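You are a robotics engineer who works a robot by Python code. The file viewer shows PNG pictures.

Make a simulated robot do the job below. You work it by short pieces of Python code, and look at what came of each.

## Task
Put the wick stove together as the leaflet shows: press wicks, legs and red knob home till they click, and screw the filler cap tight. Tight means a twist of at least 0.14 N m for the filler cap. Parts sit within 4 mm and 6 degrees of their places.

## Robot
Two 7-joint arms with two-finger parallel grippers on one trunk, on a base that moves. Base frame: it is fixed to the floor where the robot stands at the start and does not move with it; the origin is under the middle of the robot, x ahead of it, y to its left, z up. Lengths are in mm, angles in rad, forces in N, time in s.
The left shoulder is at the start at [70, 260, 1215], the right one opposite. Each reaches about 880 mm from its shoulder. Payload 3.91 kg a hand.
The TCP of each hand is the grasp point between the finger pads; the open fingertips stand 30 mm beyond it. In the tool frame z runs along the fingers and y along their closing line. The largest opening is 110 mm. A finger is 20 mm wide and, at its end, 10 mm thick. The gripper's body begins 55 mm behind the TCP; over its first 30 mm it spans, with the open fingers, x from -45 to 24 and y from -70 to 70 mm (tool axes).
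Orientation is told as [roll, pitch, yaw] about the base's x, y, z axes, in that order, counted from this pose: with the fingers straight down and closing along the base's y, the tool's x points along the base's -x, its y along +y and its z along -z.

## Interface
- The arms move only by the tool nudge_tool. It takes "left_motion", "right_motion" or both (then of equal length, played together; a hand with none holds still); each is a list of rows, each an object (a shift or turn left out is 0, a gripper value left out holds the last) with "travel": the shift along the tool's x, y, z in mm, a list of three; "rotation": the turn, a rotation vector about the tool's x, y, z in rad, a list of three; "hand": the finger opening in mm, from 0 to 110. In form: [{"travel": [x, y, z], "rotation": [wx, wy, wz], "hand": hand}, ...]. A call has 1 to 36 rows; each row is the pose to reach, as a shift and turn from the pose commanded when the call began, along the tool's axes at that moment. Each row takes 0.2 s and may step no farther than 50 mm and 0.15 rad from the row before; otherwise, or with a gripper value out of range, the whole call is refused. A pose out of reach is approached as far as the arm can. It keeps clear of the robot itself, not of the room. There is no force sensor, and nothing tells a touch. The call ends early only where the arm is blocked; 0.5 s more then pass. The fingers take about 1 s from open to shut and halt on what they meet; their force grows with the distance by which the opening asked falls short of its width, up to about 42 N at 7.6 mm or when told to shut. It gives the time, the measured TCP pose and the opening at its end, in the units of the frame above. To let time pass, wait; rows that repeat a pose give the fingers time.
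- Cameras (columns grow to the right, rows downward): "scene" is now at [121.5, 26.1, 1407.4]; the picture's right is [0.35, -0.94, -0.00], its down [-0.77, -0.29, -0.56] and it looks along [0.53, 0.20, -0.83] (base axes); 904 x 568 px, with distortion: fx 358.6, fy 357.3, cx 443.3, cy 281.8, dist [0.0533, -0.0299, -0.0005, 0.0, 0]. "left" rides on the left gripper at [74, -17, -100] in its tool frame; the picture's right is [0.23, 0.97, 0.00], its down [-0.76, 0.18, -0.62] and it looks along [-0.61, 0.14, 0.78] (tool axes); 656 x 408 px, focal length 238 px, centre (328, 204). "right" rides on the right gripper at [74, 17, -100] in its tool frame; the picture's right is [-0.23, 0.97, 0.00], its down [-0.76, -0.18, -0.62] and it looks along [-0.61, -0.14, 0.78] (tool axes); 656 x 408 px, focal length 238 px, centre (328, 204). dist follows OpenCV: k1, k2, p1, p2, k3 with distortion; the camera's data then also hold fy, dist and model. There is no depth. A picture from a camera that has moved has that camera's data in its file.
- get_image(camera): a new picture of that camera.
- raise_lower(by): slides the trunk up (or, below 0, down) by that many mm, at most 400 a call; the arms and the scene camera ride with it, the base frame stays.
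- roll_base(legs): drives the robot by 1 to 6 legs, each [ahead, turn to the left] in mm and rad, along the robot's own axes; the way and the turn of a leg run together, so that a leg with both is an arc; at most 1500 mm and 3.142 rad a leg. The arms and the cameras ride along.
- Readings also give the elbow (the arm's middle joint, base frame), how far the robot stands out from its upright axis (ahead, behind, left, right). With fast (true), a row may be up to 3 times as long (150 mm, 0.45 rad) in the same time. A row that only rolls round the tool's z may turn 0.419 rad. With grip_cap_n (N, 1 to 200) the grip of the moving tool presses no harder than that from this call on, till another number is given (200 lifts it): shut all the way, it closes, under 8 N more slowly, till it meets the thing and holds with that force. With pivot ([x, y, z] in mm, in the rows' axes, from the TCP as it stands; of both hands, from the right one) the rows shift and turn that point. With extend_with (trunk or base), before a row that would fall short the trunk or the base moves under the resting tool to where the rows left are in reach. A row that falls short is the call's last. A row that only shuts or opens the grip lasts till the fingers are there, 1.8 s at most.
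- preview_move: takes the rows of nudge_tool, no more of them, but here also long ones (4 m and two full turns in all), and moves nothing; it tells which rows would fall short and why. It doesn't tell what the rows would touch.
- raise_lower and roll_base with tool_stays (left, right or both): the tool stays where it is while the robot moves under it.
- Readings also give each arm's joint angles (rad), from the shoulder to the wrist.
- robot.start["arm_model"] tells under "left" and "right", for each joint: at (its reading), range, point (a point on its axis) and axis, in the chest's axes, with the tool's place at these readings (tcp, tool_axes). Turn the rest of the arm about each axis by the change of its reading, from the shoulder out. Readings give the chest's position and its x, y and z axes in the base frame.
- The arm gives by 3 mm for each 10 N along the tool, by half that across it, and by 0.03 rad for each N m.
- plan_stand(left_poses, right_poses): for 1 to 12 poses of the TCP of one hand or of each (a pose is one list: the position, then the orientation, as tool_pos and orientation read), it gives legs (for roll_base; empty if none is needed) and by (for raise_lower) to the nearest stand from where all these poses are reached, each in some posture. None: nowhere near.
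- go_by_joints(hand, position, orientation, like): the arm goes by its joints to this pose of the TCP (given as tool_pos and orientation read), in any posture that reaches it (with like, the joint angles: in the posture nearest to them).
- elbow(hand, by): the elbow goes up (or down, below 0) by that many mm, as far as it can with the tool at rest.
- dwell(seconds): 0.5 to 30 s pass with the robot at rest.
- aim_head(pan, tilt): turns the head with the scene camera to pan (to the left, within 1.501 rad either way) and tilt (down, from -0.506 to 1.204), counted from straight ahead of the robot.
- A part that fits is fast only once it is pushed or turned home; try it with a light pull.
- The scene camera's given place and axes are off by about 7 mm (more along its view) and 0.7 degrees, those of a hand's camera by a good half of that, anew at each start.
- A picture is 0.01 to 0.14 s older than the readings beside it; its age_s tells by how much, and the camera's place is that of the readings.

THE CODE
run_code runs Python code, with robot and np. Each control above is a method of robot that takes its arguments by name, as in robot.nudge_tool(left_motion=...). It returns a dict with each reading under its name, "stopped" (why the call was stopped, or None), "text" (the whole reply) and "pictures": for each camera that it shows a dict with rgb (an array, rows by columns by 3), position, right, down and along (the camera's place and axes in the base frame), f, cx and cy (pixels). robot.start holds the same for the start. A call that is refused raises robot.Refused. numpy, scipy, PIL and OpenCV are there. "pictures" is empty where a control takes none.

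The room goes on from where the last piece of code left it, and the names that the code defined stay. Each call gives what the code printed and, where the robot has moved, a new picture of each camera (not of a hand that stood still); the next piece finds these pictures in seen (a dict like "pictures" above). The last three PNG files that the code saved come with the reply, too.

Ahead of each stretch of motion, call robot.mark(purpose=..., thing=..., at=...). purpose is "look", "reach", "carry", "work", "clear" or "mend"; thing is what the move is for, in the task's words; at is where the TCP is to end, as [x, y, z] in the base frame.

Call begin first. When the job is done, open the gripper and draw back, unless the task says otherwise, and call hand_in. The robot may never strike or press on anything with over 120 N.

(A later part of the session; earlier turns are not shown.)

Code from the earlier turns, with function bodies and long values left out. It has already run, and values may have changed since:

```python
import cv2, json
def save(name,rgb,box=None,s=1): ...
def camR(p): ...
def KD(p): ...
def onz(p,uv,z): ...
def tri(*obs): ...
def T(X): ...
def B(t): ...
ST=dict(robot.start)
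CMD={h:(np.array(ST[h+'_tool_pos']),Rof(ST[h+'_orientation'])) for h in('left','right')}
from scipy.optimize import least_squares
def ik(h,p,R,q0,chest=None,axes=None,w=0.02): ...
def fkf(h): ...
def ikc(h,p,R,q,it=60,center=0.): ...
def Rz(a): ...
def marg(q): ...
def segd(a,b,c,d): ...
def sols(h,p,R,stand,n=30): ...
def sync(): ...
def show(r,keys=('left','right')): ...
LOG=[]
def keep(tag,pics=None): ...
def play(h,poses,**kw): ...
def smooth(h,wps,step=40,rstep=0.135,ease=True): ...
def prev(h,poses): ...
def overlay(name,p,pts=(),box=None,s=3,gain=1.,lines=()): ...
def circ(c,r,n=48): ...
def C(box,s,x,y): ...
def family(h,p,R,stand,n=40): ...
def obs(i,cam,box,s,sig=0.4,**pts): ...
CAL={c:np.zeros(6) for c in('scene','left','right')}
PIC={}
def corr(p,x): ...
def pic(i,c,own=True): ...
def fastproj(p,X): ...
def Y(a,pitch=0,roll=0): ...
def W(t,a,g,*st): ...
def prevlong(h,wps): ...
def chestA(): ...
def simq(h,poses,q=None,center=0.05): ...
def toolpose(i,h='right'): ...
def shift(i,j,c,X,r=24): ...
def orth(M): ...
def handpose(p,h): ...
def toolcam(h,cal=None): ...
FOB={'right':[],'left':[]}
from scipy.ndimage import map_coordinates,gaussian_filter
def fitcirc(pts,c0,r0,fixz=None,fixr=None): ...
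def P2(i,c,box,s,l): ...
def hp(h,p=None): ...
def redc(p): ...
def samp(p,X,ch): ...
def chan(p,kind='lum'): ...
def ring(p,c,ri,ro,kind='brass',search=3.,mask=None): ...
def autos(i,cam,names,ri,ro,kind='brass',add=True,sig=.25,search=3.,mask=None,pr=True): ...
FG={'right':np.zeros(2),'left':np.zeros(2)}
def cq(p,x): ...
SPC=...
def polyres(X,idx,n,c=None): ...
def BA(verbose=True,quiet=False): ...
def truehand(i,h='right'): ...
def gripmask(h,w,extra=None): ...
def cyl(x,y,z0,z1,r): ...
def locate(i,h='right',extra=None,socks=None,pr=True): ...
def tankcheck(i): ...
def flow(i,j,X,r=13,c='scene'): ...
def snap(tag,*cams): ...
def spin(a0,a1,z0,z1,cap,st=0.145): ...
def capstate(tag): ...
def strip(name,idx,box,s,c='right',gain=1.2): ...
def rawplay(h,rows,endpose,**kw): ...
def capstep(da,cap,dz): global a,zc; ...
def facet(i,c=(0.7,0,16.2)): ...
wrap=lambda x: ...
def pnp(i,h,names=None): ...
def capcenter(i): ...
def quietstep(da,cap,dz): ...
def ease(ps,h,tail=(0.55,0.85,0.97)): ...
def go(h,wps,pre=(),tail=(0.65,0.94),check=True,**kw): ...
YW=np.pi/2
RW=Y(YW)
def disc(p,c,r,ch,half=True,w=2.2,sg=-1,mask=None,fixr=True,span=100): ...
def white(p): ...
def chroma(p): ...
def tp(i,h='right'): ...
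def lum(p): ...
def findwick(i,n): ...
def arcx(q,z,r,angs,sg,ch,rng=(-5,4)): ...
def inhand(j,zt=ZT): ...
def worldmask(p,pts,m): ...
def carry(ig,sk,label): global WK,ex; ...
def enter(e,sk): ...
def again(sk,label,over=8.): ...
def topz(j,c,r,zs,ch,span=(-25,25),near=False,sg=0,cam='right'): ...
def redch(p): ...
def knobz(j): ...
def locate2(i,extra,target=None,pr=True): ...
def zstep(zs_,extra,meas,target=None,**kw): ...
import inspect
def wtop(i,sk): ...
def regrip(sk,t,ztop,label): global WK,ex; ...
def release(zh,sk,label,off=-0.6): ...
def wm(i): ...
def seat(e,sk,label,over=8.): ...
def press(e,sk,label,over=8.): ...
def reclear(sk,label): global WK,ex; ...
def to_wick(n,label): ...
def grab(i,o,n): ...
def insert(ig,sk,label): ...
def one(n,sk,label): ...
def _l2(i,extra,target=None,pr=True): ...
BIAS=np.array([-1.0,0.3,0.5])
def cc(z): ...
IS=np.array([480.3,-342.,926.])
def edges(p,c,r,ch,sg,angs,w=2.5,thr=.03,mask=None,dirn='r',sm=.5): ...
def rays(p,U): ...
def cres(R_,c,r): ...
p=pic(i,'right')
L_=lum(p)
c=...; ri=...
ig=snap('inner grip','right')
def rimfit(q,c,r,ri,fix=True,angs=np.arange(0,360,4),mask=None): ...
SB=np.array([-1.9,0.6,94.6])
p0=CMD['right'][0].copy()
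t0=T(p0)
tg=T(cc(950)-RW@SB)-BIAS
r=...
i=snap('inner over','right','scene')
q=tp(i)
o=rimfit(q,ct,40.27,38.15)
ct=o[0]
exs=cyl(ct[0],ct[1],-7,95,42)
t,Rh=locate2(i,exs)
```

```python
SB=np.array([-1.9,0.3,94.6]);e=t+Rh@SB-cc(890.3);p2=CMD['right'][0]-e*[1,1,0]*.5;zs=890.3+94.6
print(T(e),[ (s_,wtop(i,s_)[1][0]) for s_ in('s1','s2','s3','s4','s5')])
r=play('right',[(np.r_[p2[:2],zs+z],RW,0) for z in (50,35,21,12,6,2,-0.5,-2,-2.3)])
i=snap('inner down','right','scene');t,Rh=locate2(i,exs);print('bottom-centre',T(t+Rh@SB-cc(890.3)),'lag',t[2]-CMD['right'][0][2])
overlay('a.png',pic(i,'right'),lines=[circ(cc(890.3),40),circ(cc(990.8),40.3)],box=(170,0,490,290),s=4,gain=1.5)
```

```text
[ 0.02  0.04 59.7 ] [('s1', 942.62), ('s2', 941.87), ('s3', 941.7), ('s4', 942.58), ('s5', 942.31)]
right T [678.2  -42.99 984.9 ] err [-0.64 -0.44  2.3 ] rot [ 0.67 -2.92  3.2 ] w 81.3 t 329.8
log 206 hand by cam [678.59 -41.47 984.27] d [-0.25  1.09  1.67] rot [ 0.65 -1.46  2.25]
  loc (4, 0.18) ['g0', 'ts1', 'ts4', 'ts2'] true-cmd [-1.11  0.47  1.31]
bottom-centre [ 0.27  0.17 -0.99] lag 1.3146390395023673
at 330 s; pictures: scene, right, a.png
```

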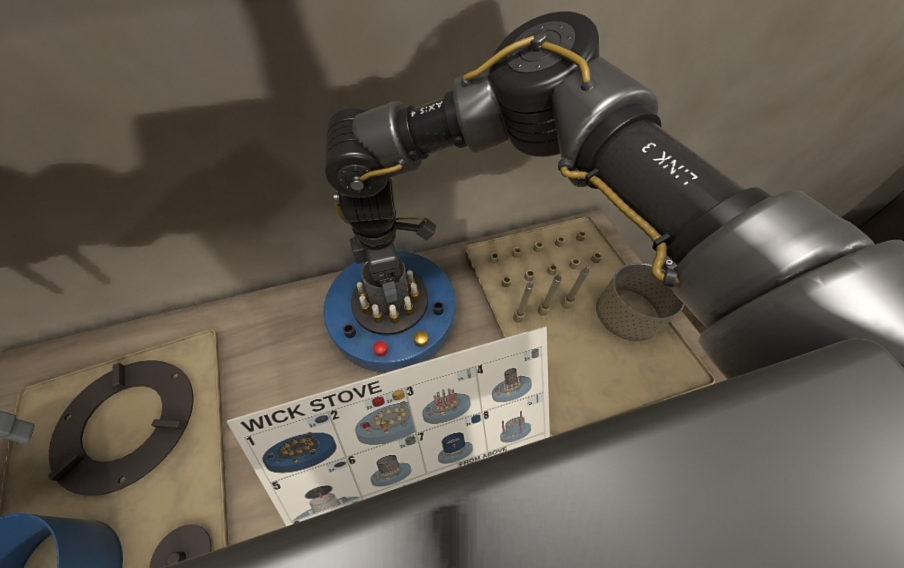

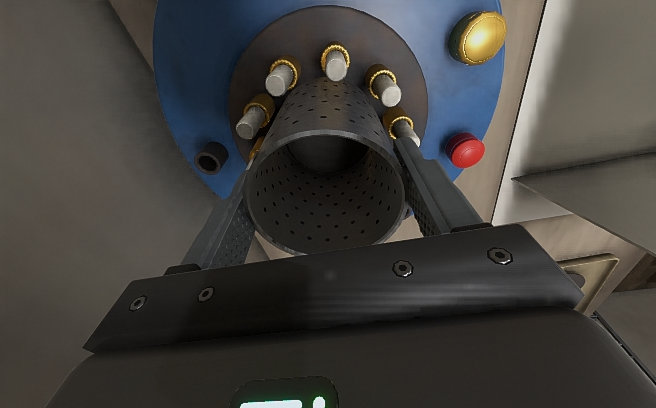

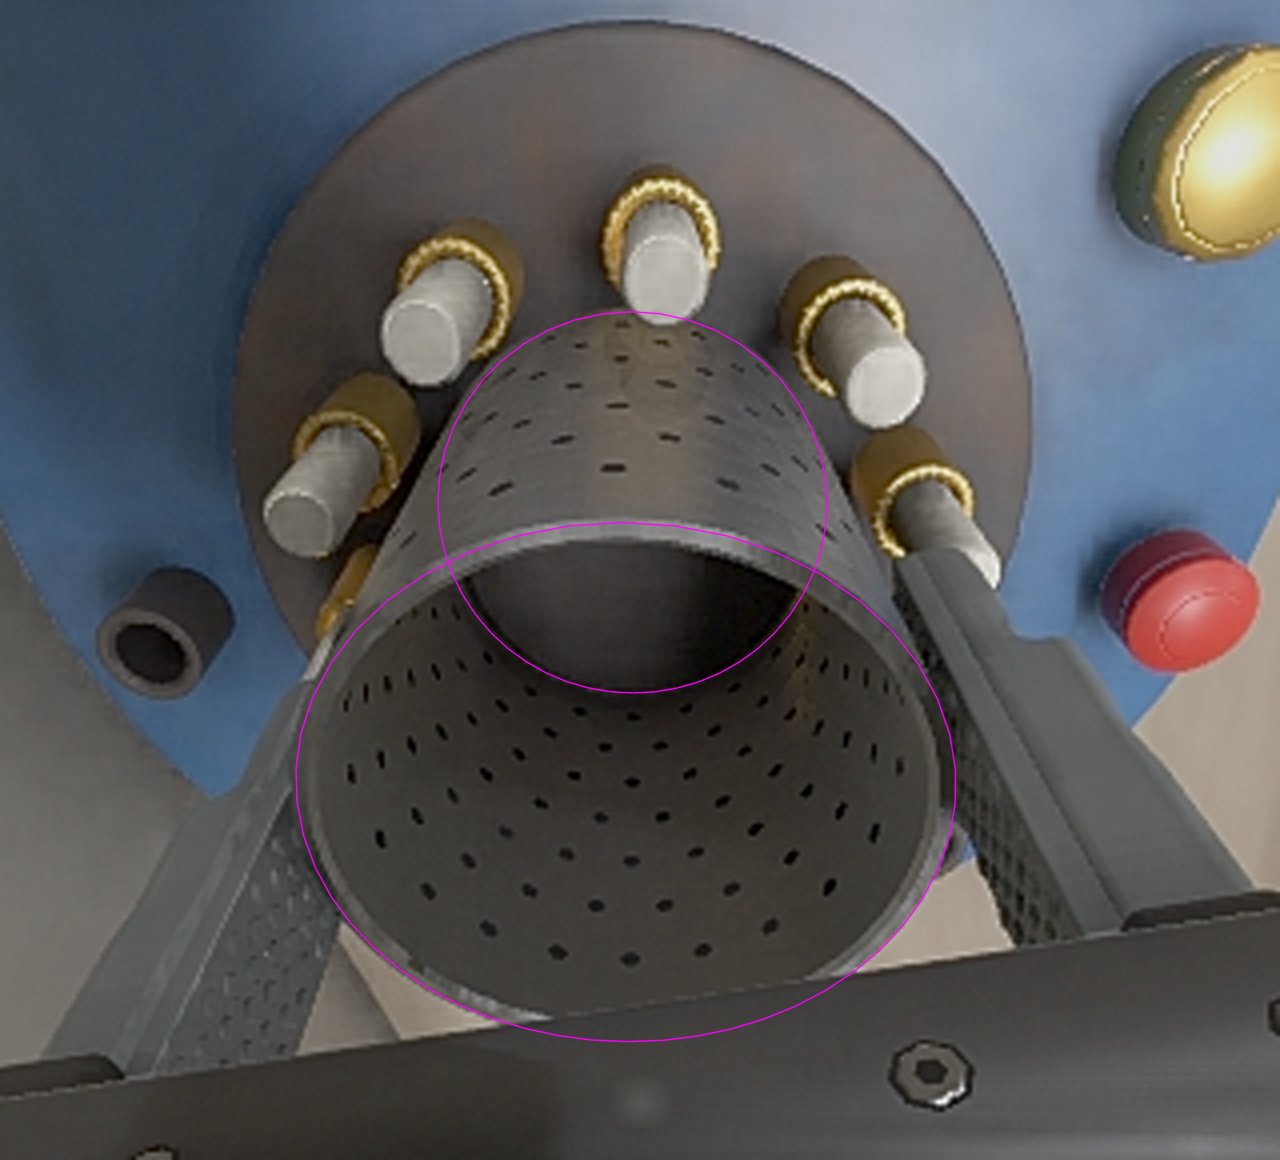

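```python
i=snap('left tray','left','scene')
save('a.png',(255*(pic(i,'left')['rgb']/255.)**(1/1.3)).astype(np.uint8),None,2)
save('b.png',(255*(pic(2,'left')['rgb']/255.)**(1/1.3)).astype(np.uint8),None,2)
save('c.png',(255*(pic(3,'scene')['rgb']/255.)**(1/1.3)).astype(np.uint8),(0,250,450,568),3)
print({k:v for k,v in ST.items() if 'left' in k});print(CAL,FG,FOB['right'])
```

```text
log 207 hand by cam [ 482.27  424.25 1129.71] d [-0.55 -0.44 -0.39] rot [0.65 1.12 2.4 ]
{'left_tool_pos': [376.0, 522.0, 1130.2], 'left_orientation': [0.005, 0.002, -2.96], 'left_grip_width': 60.2, 'left_joint angles': [2.372, 1.264, -2.318, 2.37, -1.429, 0.175, -0.579], 'left_elbow': [184.1, 655.2, 1423.5], 'trunk travel left (down, up)': [-850.0, 90.0], "left joints allow a turn about the tool's z of": [2.443, -3.491]}
{'scene': array([-2.04,  2.73, -8.49,  0.  , -0.  , -0.01]), 'left': array([ 2.9 , -1.31, -0.8 ,  0.  ,  0.  ,  0.  ]), 'right': array([ 2.46, -0.25,  2.44, -0.  , -0.  , -0.  ])} {'right': array([ 1.09, -0.1 ]), 'left': array([ 1.01, -0.1 ])} [(array([10. , 54.9, 30. ]), array([418.8, 134. ])), (array([-10. ,  54.9,  30. ]), array([418.8, 164.6])), (array([ 10. , -54.9,  30. ]), array([234. , 172.8])), (array([-10. , -54.9,  30. ]), array([247.8, 196.2])), (array([10. , 22.1, 30. ]), array([360.8, 145.8])), (array([ 10. , -22.1,  30. ]), array([285. , 162.4])), (array([-10. , -22.1,  30. ]), array([294.2, 188. ])), (array([10. , 12.3, 30. ]), array([343.75, 148.35])), (array([ 10. , -12.3,  30. ]), array([299.85, 158.85])), (array([10. , 21.1, 30. ]), array([358.69, 146.31])), (array([ 10. , -21.1,  30. ]), array([285.56, 162.44]))]
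at 330 s; pictures: a.png, b.png, c.png
```

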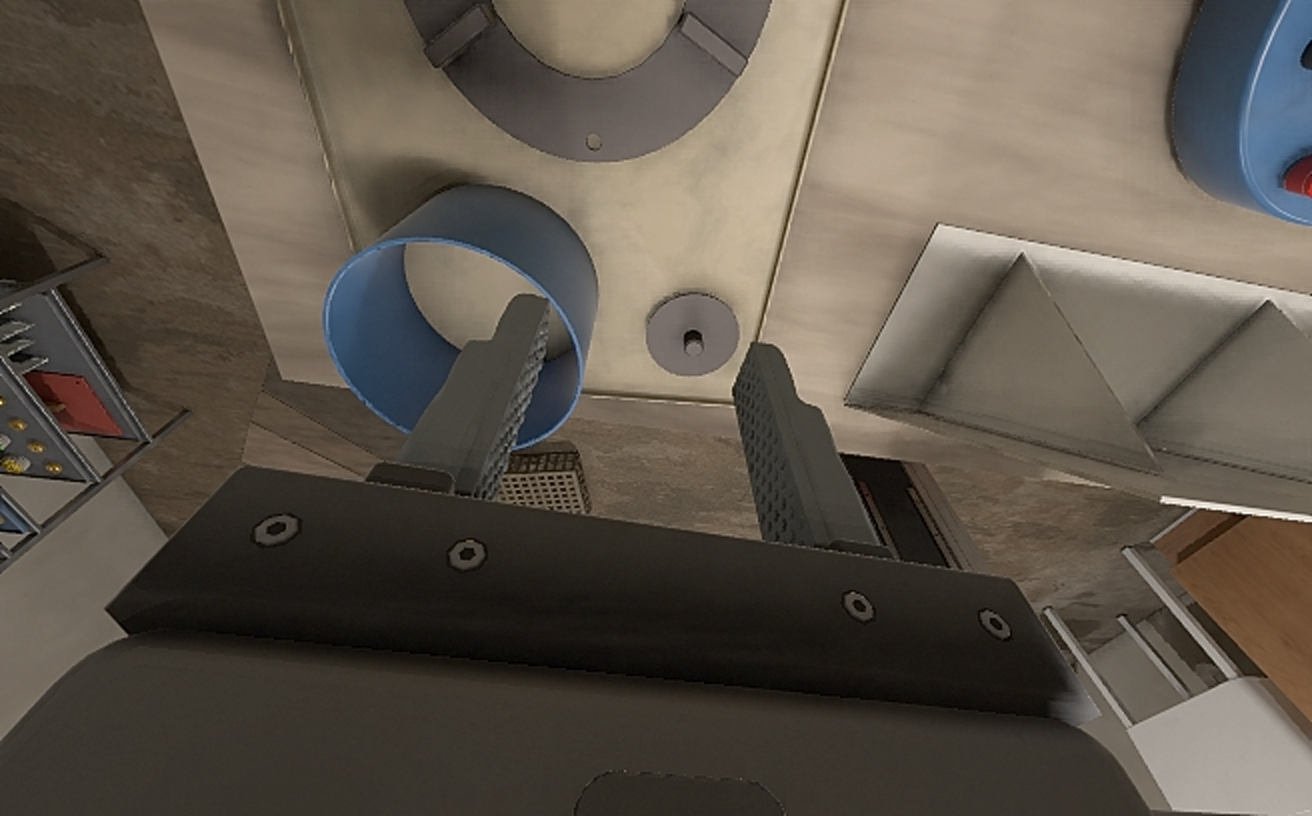

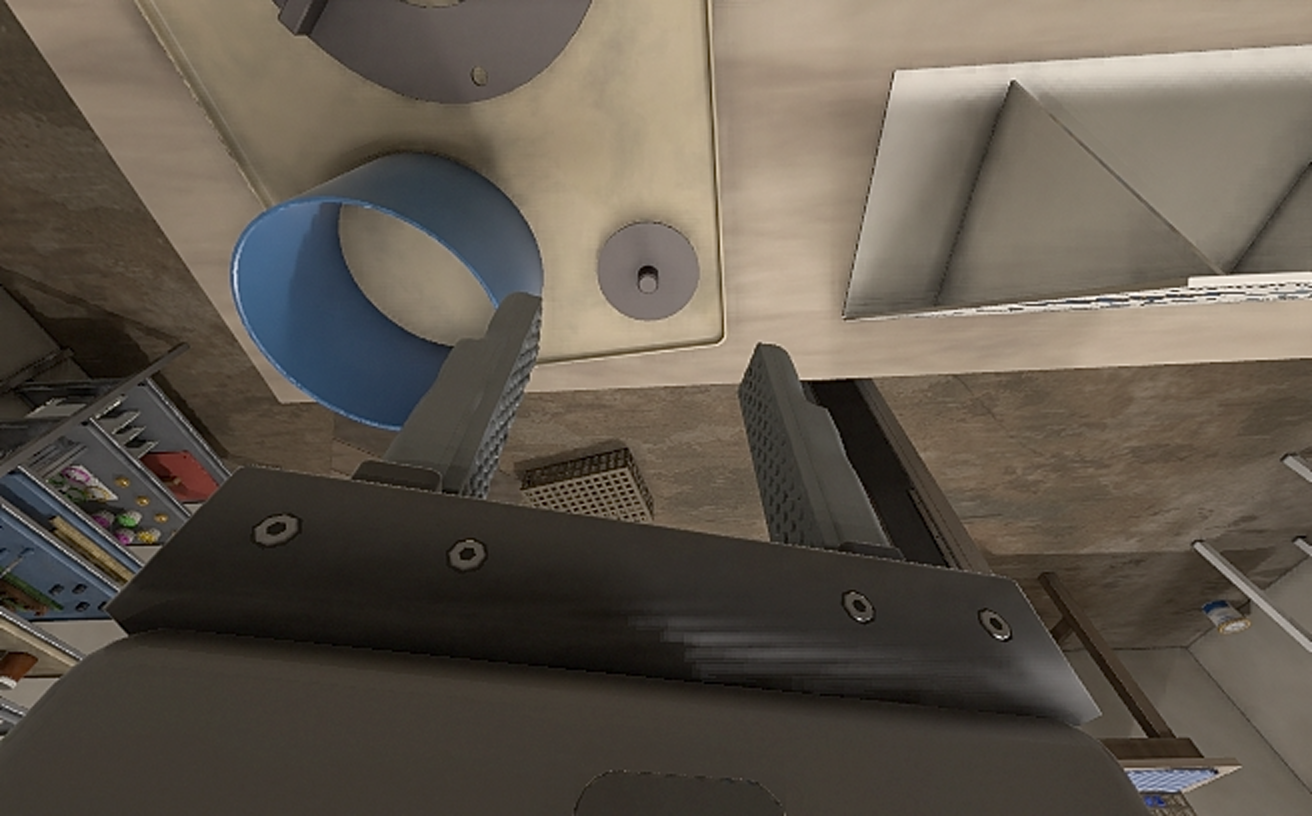

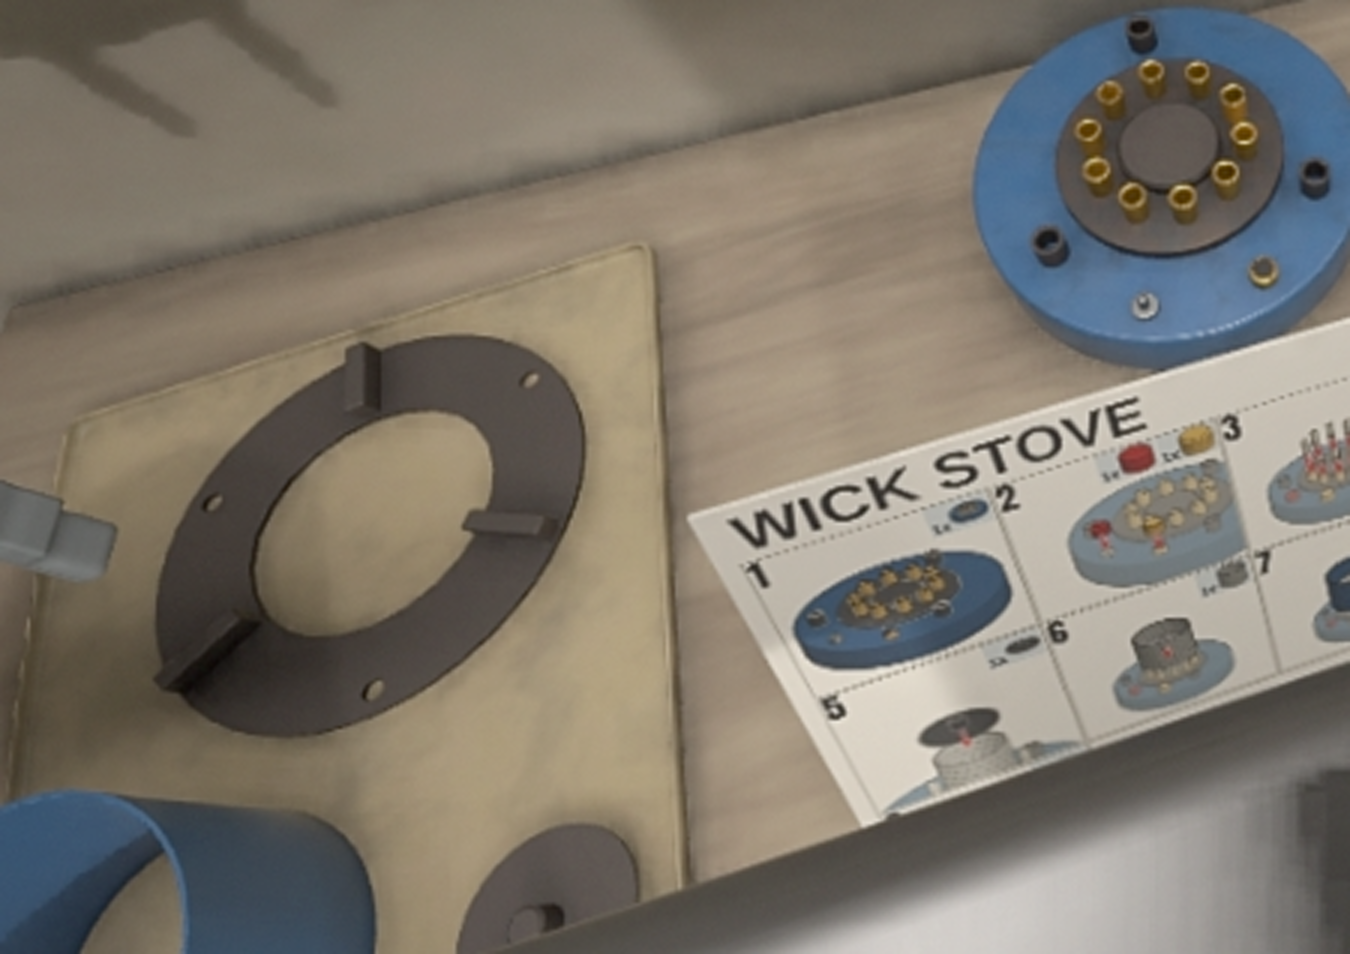

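```python
p2=CMD['right'][0].copy();t0=T(p2);OS=np.array([526.3,-545.,926.5])
robot.mark(purpose='clear',thing='inner sleeve',at=[float(x) for x in B((t0[0],t0[1],1035))])
r=play('right',[(p2,RW,94)],grip_cap_n=200)
r=play('right',[(p2+[0,0,z],RW,94) for z in (14,36,50,54)])
i=snap('inner placed','right','scene');t,Rh=locate2(i,None);p=pic(i,'right')
o=rimfit(p,cc(990.5),40.27,38.15);print('rim',T(o[0]-cc(890.3)),o[1:])
overlay('a.png',p,lines=[circ(cc(890.3),40),circ(cc(990.5),40.3),circ(cc(990.5),38.15)],box=(170,0,490,290),s=4,gain=1.5)
```

```text
right T [678.57 -41.85 983.  ] err [-0.28  0.71  0.4 ] rot [-1.27 -3.37  3.21] w 94.2 t 330.6
right T [ 678.87  -42.33 1036.2 ] err [ 0.02  0.23 -0.4 ] rot [ 0.67 -2.92  3.2 ] w 94.2 t 331.8
log 208 hand by cam [ 677.56  -41.71 1038.13] d [-1.28  0.85  1.53] rot [-0.13 -2.    1.17]
  loc (7, 0.25) ['g0', 'g2', 'ts0', 'ts5', 'ts4', 'ts2', 'ts3'] true-cmd [-1.19  0.71  0.55]
rim [ 0.05 -0.2  99.56] (75, 90, np.float64(0.18934333135673853))
at 332 s; pictures: scene, right, a.png
```

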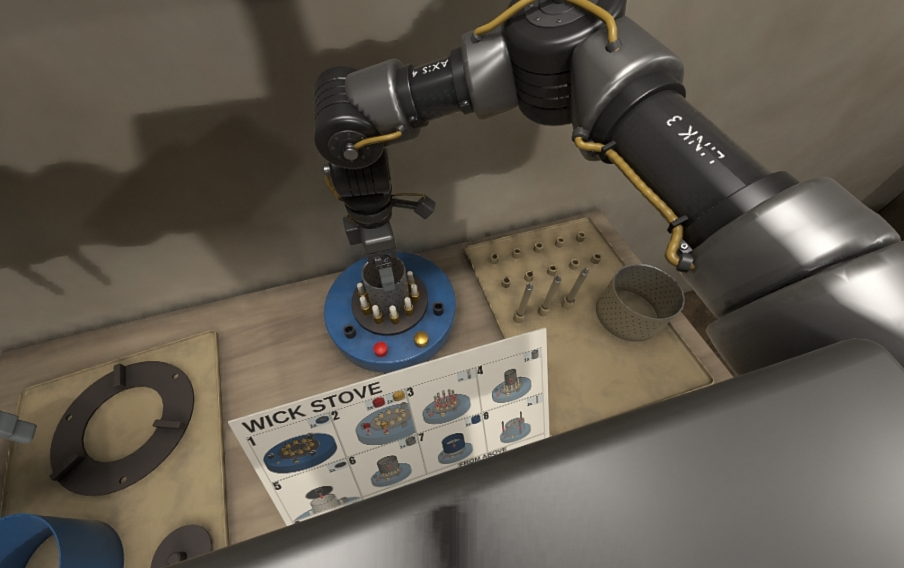

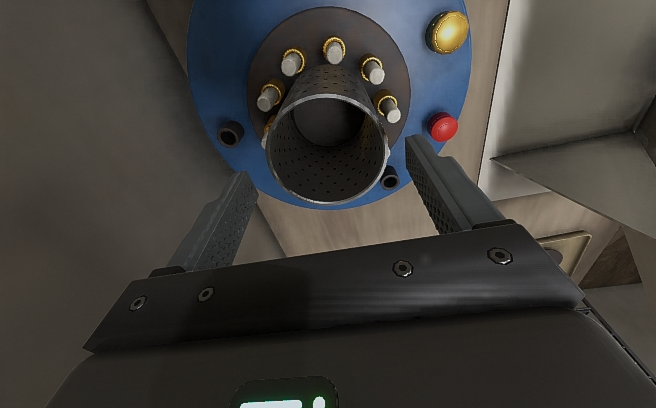

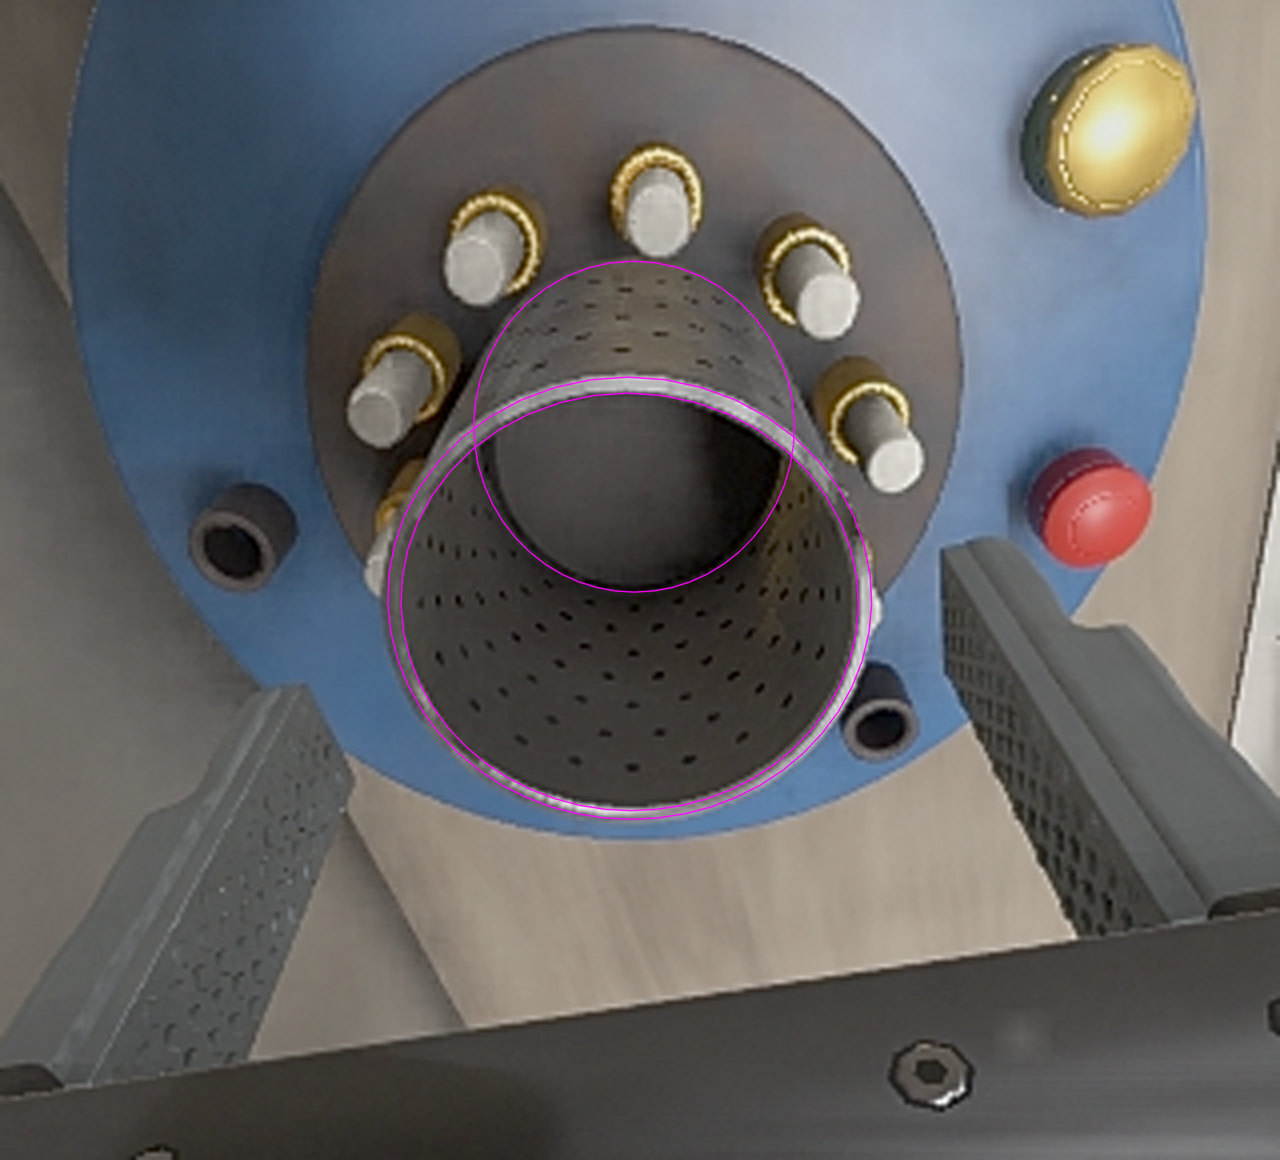

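```python
def fing(w): return [np.array([x,sg*(w/2+1.05),29.9]) for x in(10,-10) for sg in(1,-1)]
for nm,j in(('a.png',207),('b.png',0),('c.png',2)):
    w=LOG[j]['st']['left_grip_width'];print(j,w,fastproj(toolcam('left'),np.array(fing(w))).round(1))
    overlay(nm,tp(j,'left'),pts=fing(w),box=(200,100,450,220),s=6,gain=1.6)
```

```text
207 60.2 [[375.3 168.1]
 [274.7 147.1]
 [365.  193.5]
 [271.8 175.6]]
0 110.1 [[412.2 175.8]
 [230.7 137.9]
 [399.4 200.1]
 [231.4 167.8]]
2 64.1 [[378.2 168.7]
 [271.3 146.4]
 [367.7 194. ]
 [268.7 175. ]]
at 332 s; pictures: a.png, b.png, c.png
```

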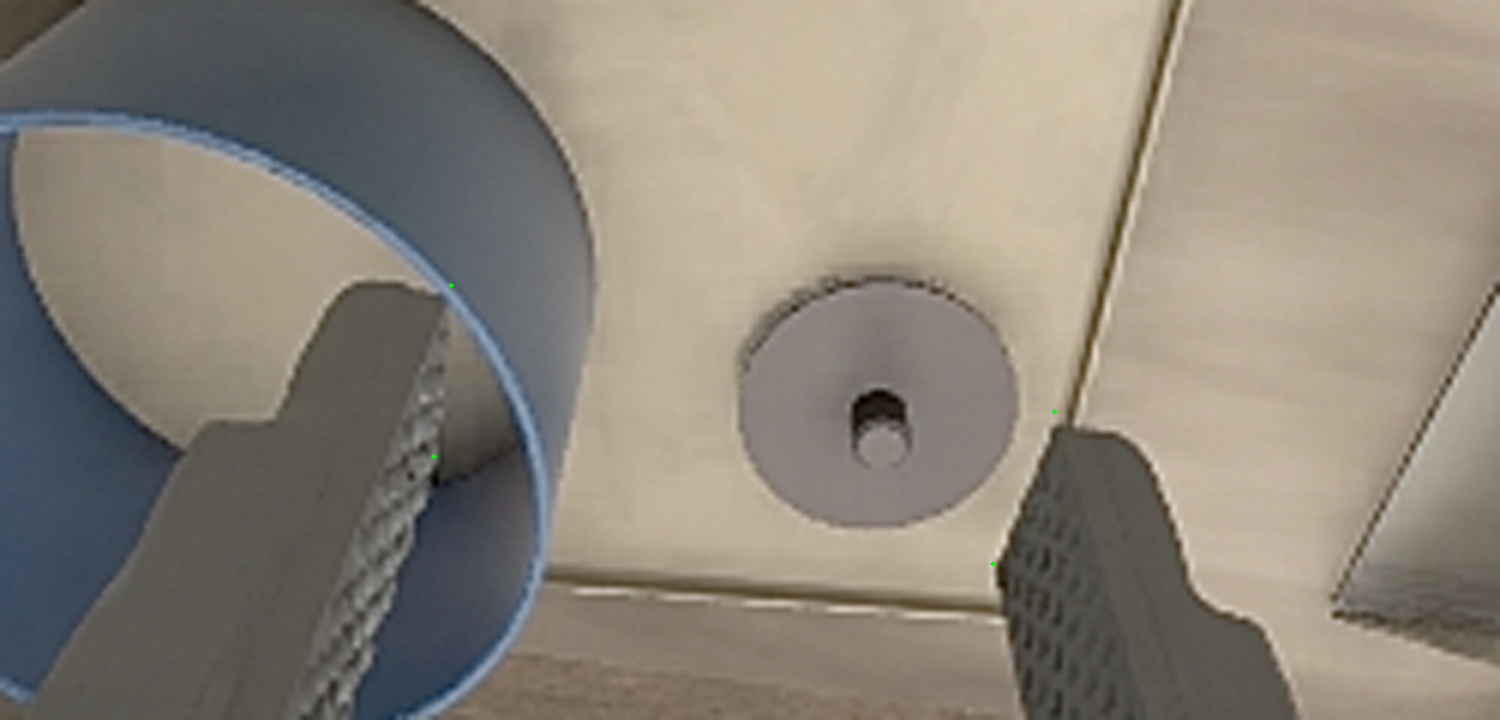

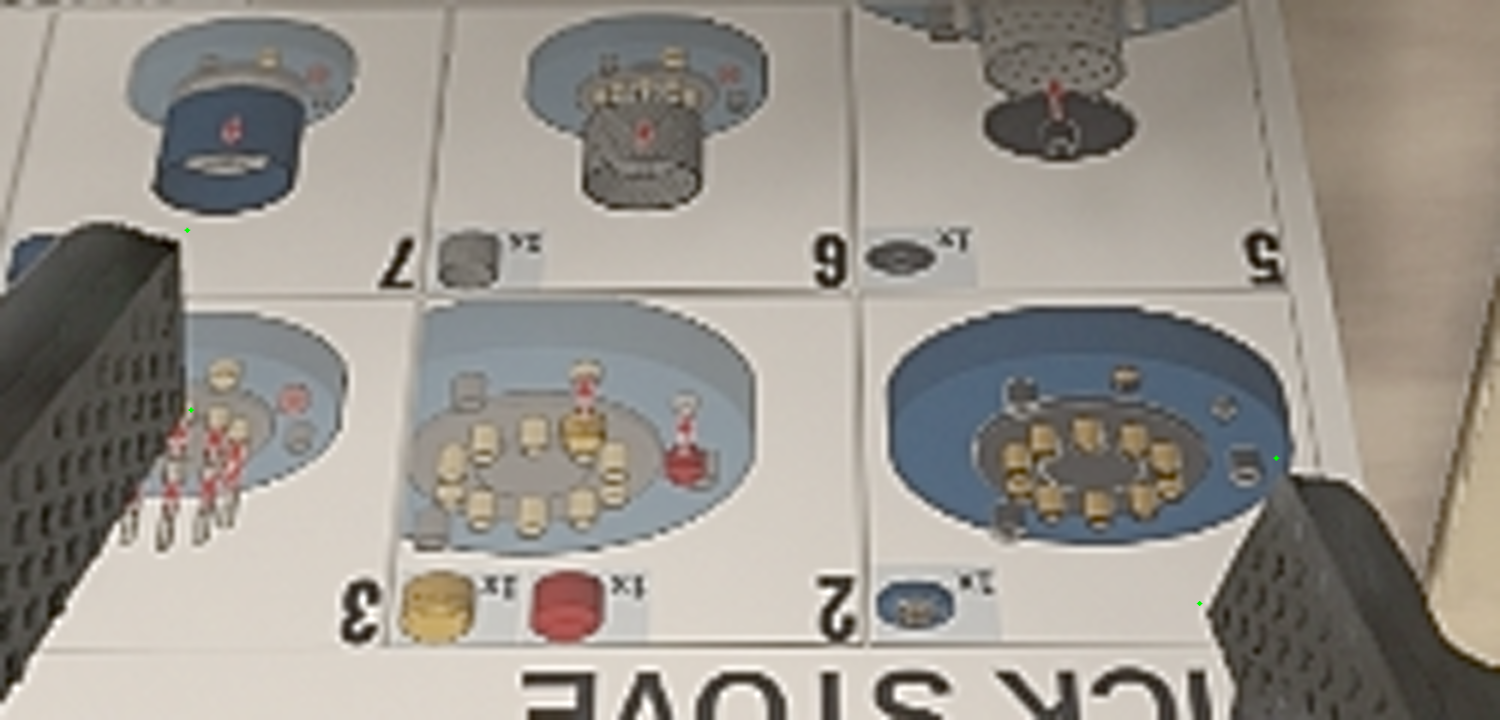

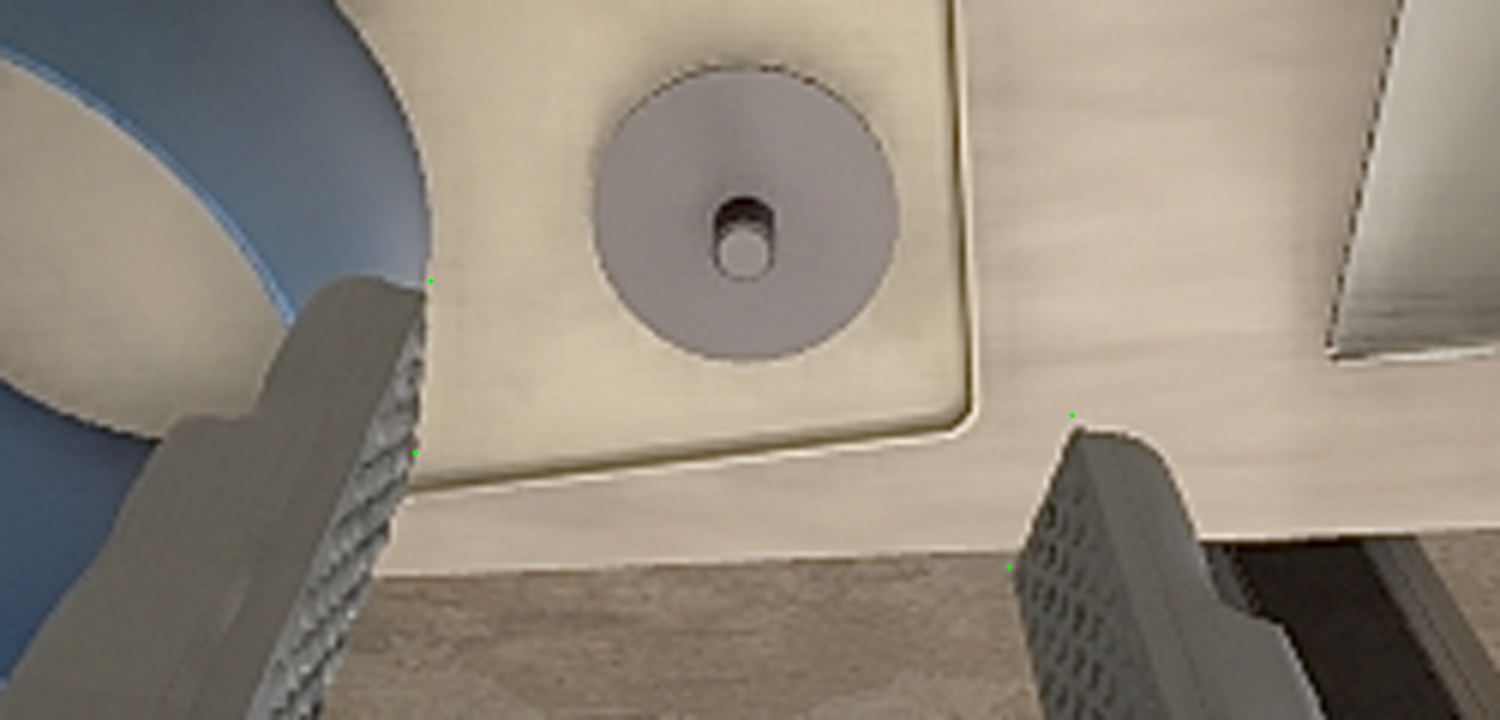

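```python
bx=(200,100);FOB['left']=[]
for w,L in((60.2,[((10,1),(1058,426)),((10,-1),(446,296)),((-10,1),(998,573))]),(110.1,[((10,1),(1286,475)),((10,-1),(180,241)),((-10,1),(1210,616))]),(64.1,[((10,1),(1077,429)),((10,-1),(426,292)),((-10,1),(1014,576))])):
    for (x,sg),uv in L: FOB['left'].append((np.array([x,sg*w/2,30.]),np.array(C(bx,6,*uv))))
kt,res=tri((pic(207,'left'),C(bx,6,882,444)),(pic(2,'left'),C(bx,6,745,252)),(pic(3,'scene'),C((0,250),3,528,922)));print('knob top',T(kt),res)
ha,res=tri((pic(207,'left'),C((0,0),2,594,142)),(pic(2,'left'),C((0,0),2,479,76)),(pic(3,'scene'),C((0,250),3,374,691)));print('hole a',T(ha),res)
hb=onz(pic(3,'scene'),C((0,250),3,530,380),ha[2]);hc=onz(pic(3,'scene'),C((0,250),3,212,502),ha[2]);print(T(hb),T(hc),T((ha+hb+hc)/3),[np.linalg.norm(a-b) for a,b in((ha,hb),(hb,hc),(hc,ha))])
rc=(ha+hb+hc)/3
cs=fitcirc(P2(207,'left',(0,0),2,[(400,238),(340,270),(325,315),(345,385),(520,445),(575,400),(583,360),(560,305),(500,258)])+P2(2,'left',(0,0),2,[(340,198),(270,210),(232,265),(260,350),(380,427),(430,235),(495,295)])+P2(3,'scene',(0,250),3,[(70,792),(130,808),(170,860),(185,930),(20,808)]),B((390,540,950)),80);print('casing',T(cs[0]),cs[1:])
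LN=[circ(np.r_[kt[:2],834],45),circ(rc,122),circ(rc,73),circ(cs[0],cs[1]),circ(np.r_[cs[0][:2],826],cs[1])]
overlay('a.png',pic(207,'left'),pts=[kt,ha],lines=LN,box=(140,0,420,240),s=4.5,gain=1.3)
overlay('b.png',pic(1,'scene'),pts=[kt,ha,hb,hc],lines=LN,box=(110,210,360,410),s=5,gain=1.3)
overlay('c.png',pic(207,'scene'),pts=[kt,ha,hb,hc],lines=LN,box=(0,340,250,568),s=5,gain=1.3)
```

```text
knob top [343.24 358.78 855.78] [0.4, 1.3, 1.0]
hole a [486.62 468.1  830.6 ] [1.1, 1.0, 0.5]
[658.5  403.38 830.6 ] [629.99 585.39 830.6 ] [591.71 485.62 830.6 ] [np.float64(183.66505956189357), np.float64(184.22764481139177), np.float64(185.2347833677486)]
casing [355.05 537.8  948.83] (np.float64(85.98689186954934), np.float64(1.3979393897417334))
at 332 s; pictures: a.png, b.png, c.png
```

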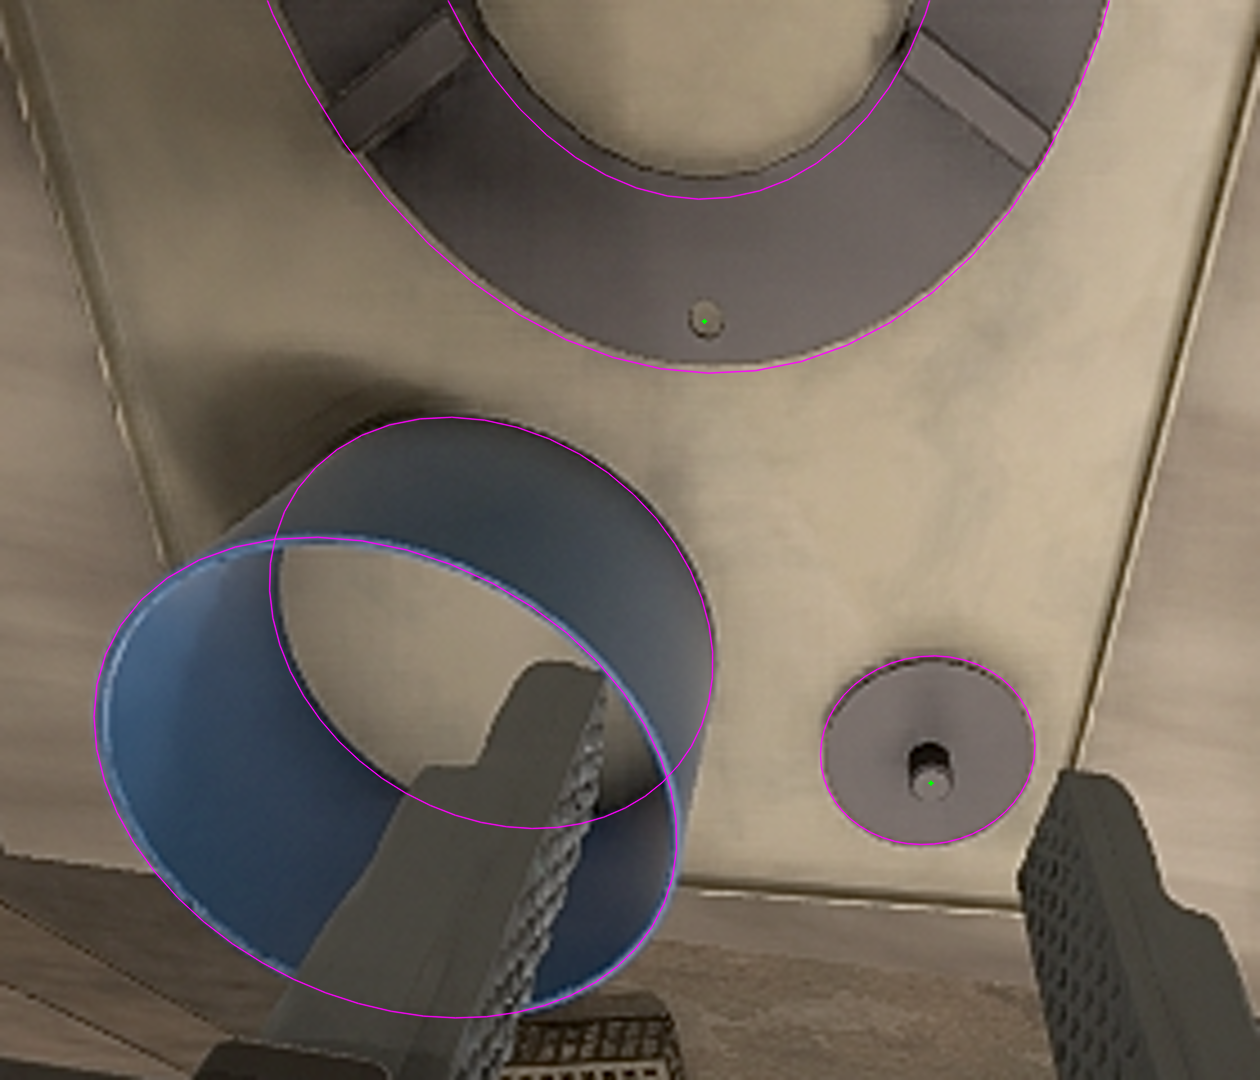

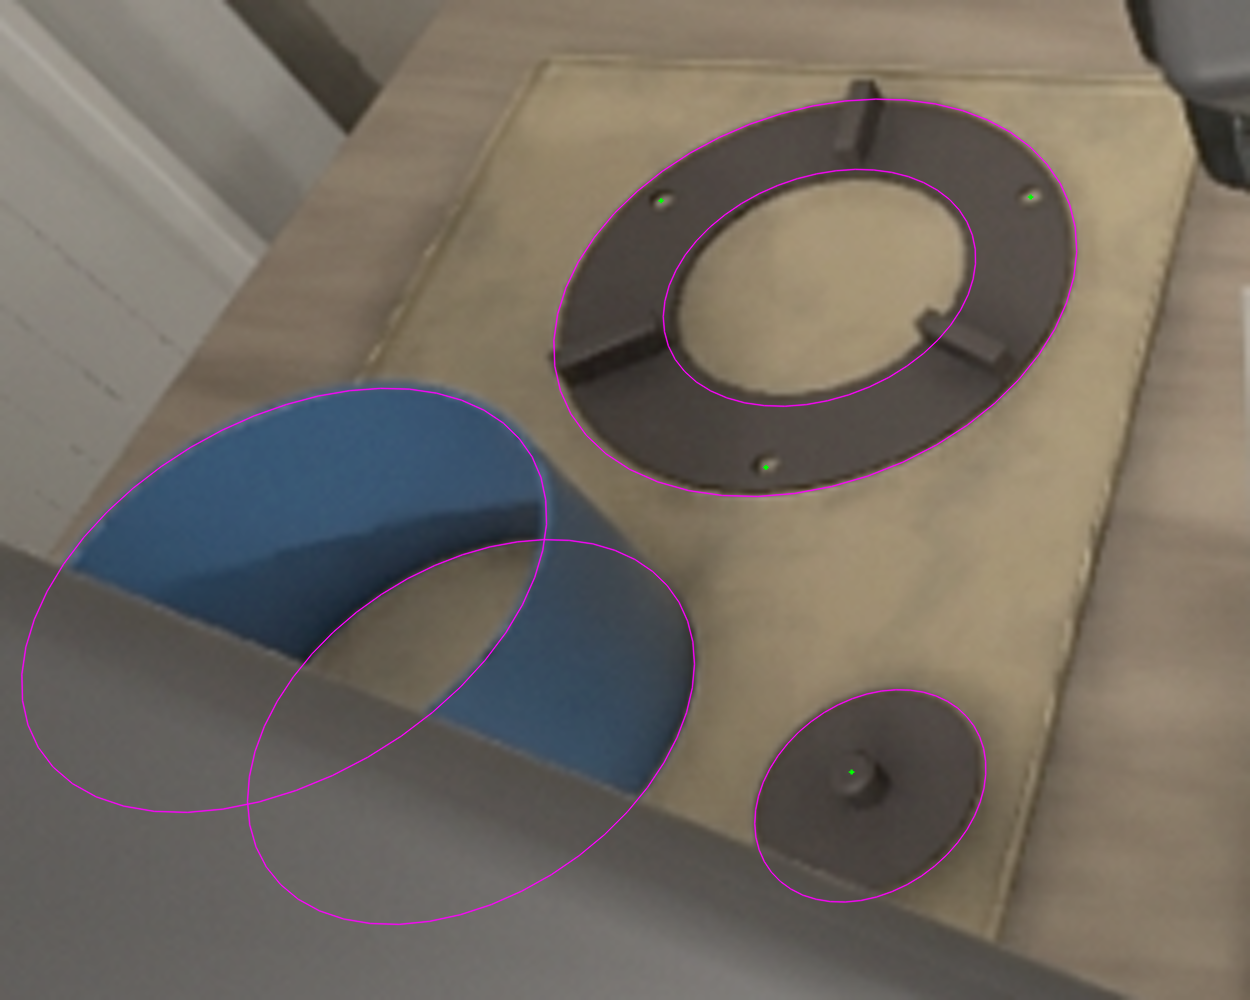

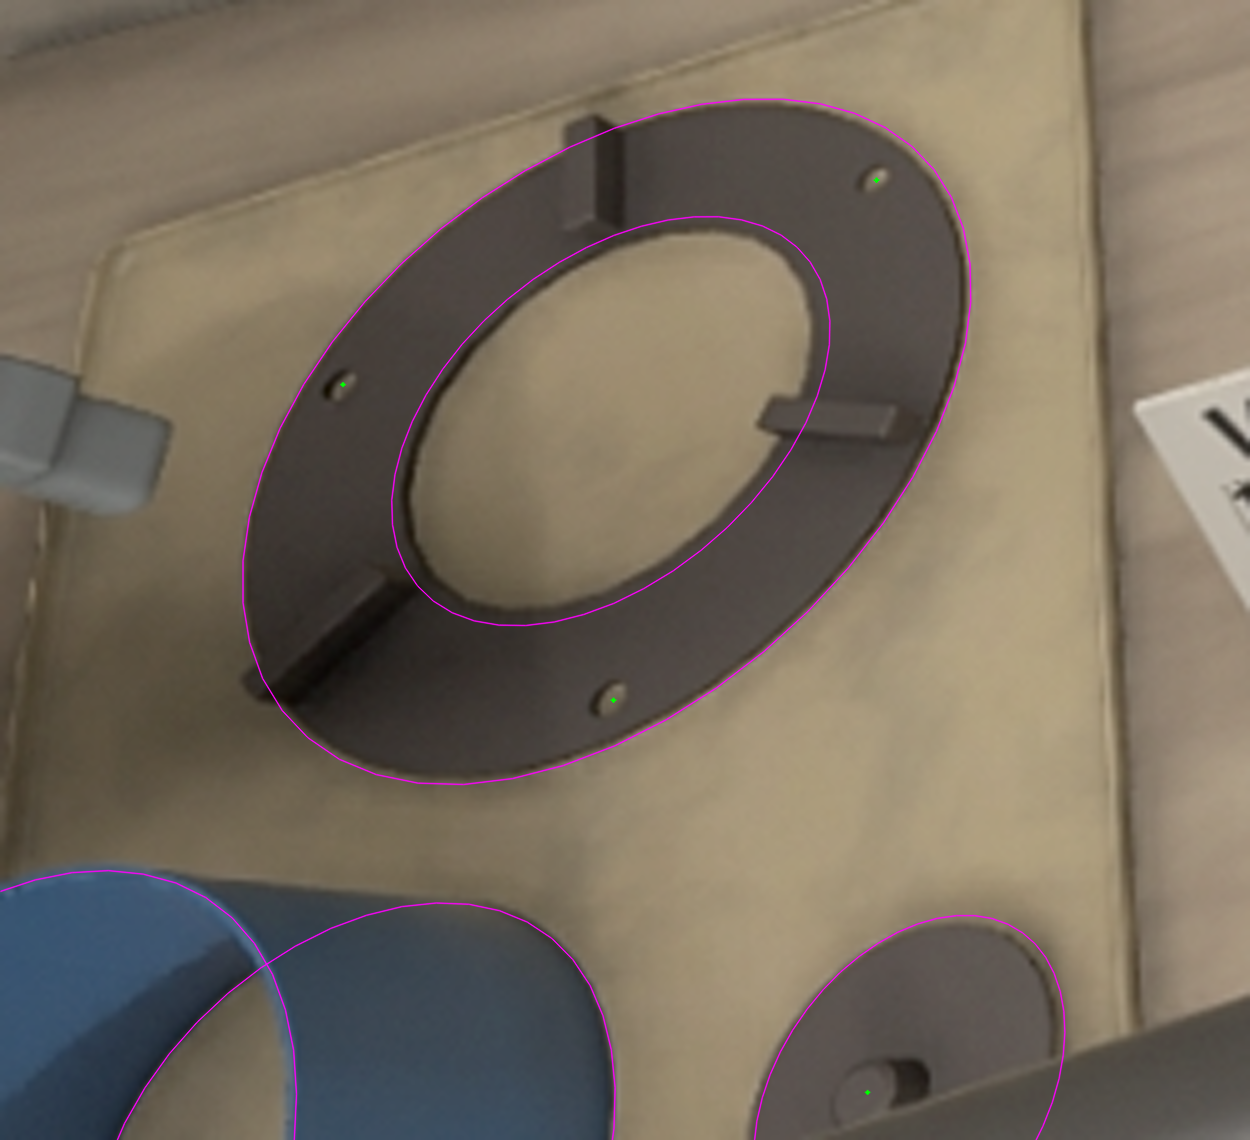

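```python
views=[(207,'left'),(2,'left'),(1,'scene'),(3,'scene'),(207,'scene'),(0,'scene')]
CIR={'sp':[np.r_[kt[:2],835.],44.,1,'lum'],'ro':[np.r_[rc[:2],830.6],120.5,1,'lum'],'ri':[np.r_[rc[:2],830.6],68.,-1,'lum'],'kn':[kt.copy(),8.,0,'lum']}
def bodymask(p,c):
    # scene: hide the dark chest in the lower part and anything near the picture edge
    return None
def collect(views,names,w):
    E={}
    for j,c in views:
        p=pic(j,c);L_=lum(p);m=gripmask('left',LOG[j]['st']['left_grip_width']) if c=='left' else None
        for n in names:
            cen,r,sg,_=CIR[n];v0=cen-p['position'];a0=np.degrees(np.arctan2(v0[1],v0[0]))
            # silhouettes of the upper face: far side of outer edges, near side of inner edges
            ang=a0+np.arange(-80,81,4) if sg>=0 else a0+180+np.arange(-80,81,4)
            if n in('ro','ri'):
                an=np.radians(np.arange(0,360,3.));P_=cen+r*np.c_[np.cos(an),np.sin(an),0*an];N=np.c_[np.cos(an),np.sin(an)]*sg
                ang=np.degrees(an[((P_-p['position'])[:,:2]*N).sum(1)>0])
            e=edges(p,cen,r,L_,sg,ang,w=w,thr=.08,mask=m)
            if len(e)>8: E[(j,c,n)]=e
    return E
PO={(207,'left','kt'):C(bx,6,882,444),(2,'left','kt'):C(bx,6,745,252),(3,'scene','kt'):C((0,250),3,528,922),(1,'scene','kt'):C((110,210),5,851,771),(207,'scene','kt'):C((0,340),5,863,1092)}
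def leftBA(E):
    lv=sorted({k[:2] for k in E});tc0=toolcam('left',np.zeros(6));base={k:cq(corr(LOG[k[0]]['pics'][k[1]],np.zeros(6)),np.zeros(6)) for k in lv}
    XN={k:cv2.undistortPointsIter(np.array(e,float)[:,None],*KD(LOG[k[0]]['pics'][k[1]]),None,None,(3,50,1e-9))[:,0] for k,e in E.items()}
    def f(x,det=False):
        cal=x[:6];g=x[6:17];pp=x[17:].reshape(-1,6);r=[cal/np.array([2.5,2.5,4,.005,.005,.005]),(pp/np.array([SPC[k[1]] for k in lv])).ravel()]
        F=np.array([a[0] for a in FOB['left']]);F[:,1]+=np.sign(F[:,1])*1.09;F[:,2]-=.1
        e=fastproj(cq(tc0,cal),F)-np.array([a[1] for a in FOB['left']]);r.append(e.ravel()/.6)
        if det: print('fingers',e.round(1).tolist())
        G={'sp':(g[[0,1,2]],g[3]),'ro':(g[[5,6,7]],g[8]),'ri':(g[[5,6,7]],g[9])}
        for jj,k in enumerate(lv):
            p=cq(cq(base[k],cal if k[1]=='left' else CAL['scene']),pp[jj])
            for n in G:
                if k+(n,) in E:
                    xn=XN[k+(n,)];d=np.c_[xn,np.ones(len(xn))]@camR(p);e=cres((p['position'],d),*G[n]);r.append(e/(.7*np.sqrt(len(e)/8)))
                    if det: print(k,n,len(e),np.median(e).round(2),np.median(np.abs(e)).round(2))
            if k+('kt',) in PO: r.append((fastproj(p,g[[0,1,4]][None])[0]-PO[k+('kt',)])/.4)
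        return np.concatenate(r)
    x0=np.r_[CAL['left'],CIR['sp'][0],CIR['sp'][1],kt[2],CIR['ro'][0],CIR['ro'][1],CIR['ri'][1],0,np.zeros(6*len(lv))]
    s=least_squares(f,x0,x_scale='jac',loss='cauchy',f_scale=.7,max_nfev=25);x=s.x;f(x,True);g=x[6:17]
    CAL['left']=x[:6];CIR['sp'][:2]=g[:3].copy(),g[3];kt[:]=g[[0,1,4]];CIR['ro'][:2]=g[5:8].copy(),g[8];CIR['ri'][:2]=g[5:8].copy(),g[9]
    for jj,k in enumerate(lv): PIC[k]=x[17+6*jj:23+6*jj]
    print('CAL',CAL['left']*[1,1,1,1e3,1e3,1e3],'sp',T(g[:3]),g[3],'kt',g[4],'ring',T(g[5:8]),g[8:10])
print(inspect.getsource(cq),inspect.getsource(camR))
E=collect(views,['sp','ro','ri'],3.5);print({k:len(v) for k,v in E.items()})
leftBA(E)
```

```text
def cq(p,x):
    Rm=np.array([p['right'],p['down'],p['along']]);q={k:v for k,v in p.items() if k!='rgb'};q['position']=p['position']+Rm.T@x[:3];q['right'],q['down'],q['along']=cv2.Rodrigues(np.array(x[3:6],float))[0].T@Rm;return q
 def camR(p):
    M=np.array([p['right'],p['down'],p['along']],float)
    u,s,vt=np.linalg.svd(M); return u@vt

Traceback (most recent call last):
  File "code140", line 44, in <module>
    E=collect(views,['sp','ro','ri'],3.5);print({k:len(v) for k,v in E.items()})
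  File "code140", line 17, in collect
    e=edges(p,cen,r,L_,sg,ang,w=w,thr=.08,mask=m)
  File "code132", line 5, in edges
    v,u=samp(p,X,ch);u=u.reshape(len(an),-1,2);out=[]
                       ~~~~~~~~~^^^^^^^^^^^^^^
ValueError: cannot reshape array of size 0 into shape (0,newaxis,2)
at 332 s; pictures: none, as the robot has not moved
```

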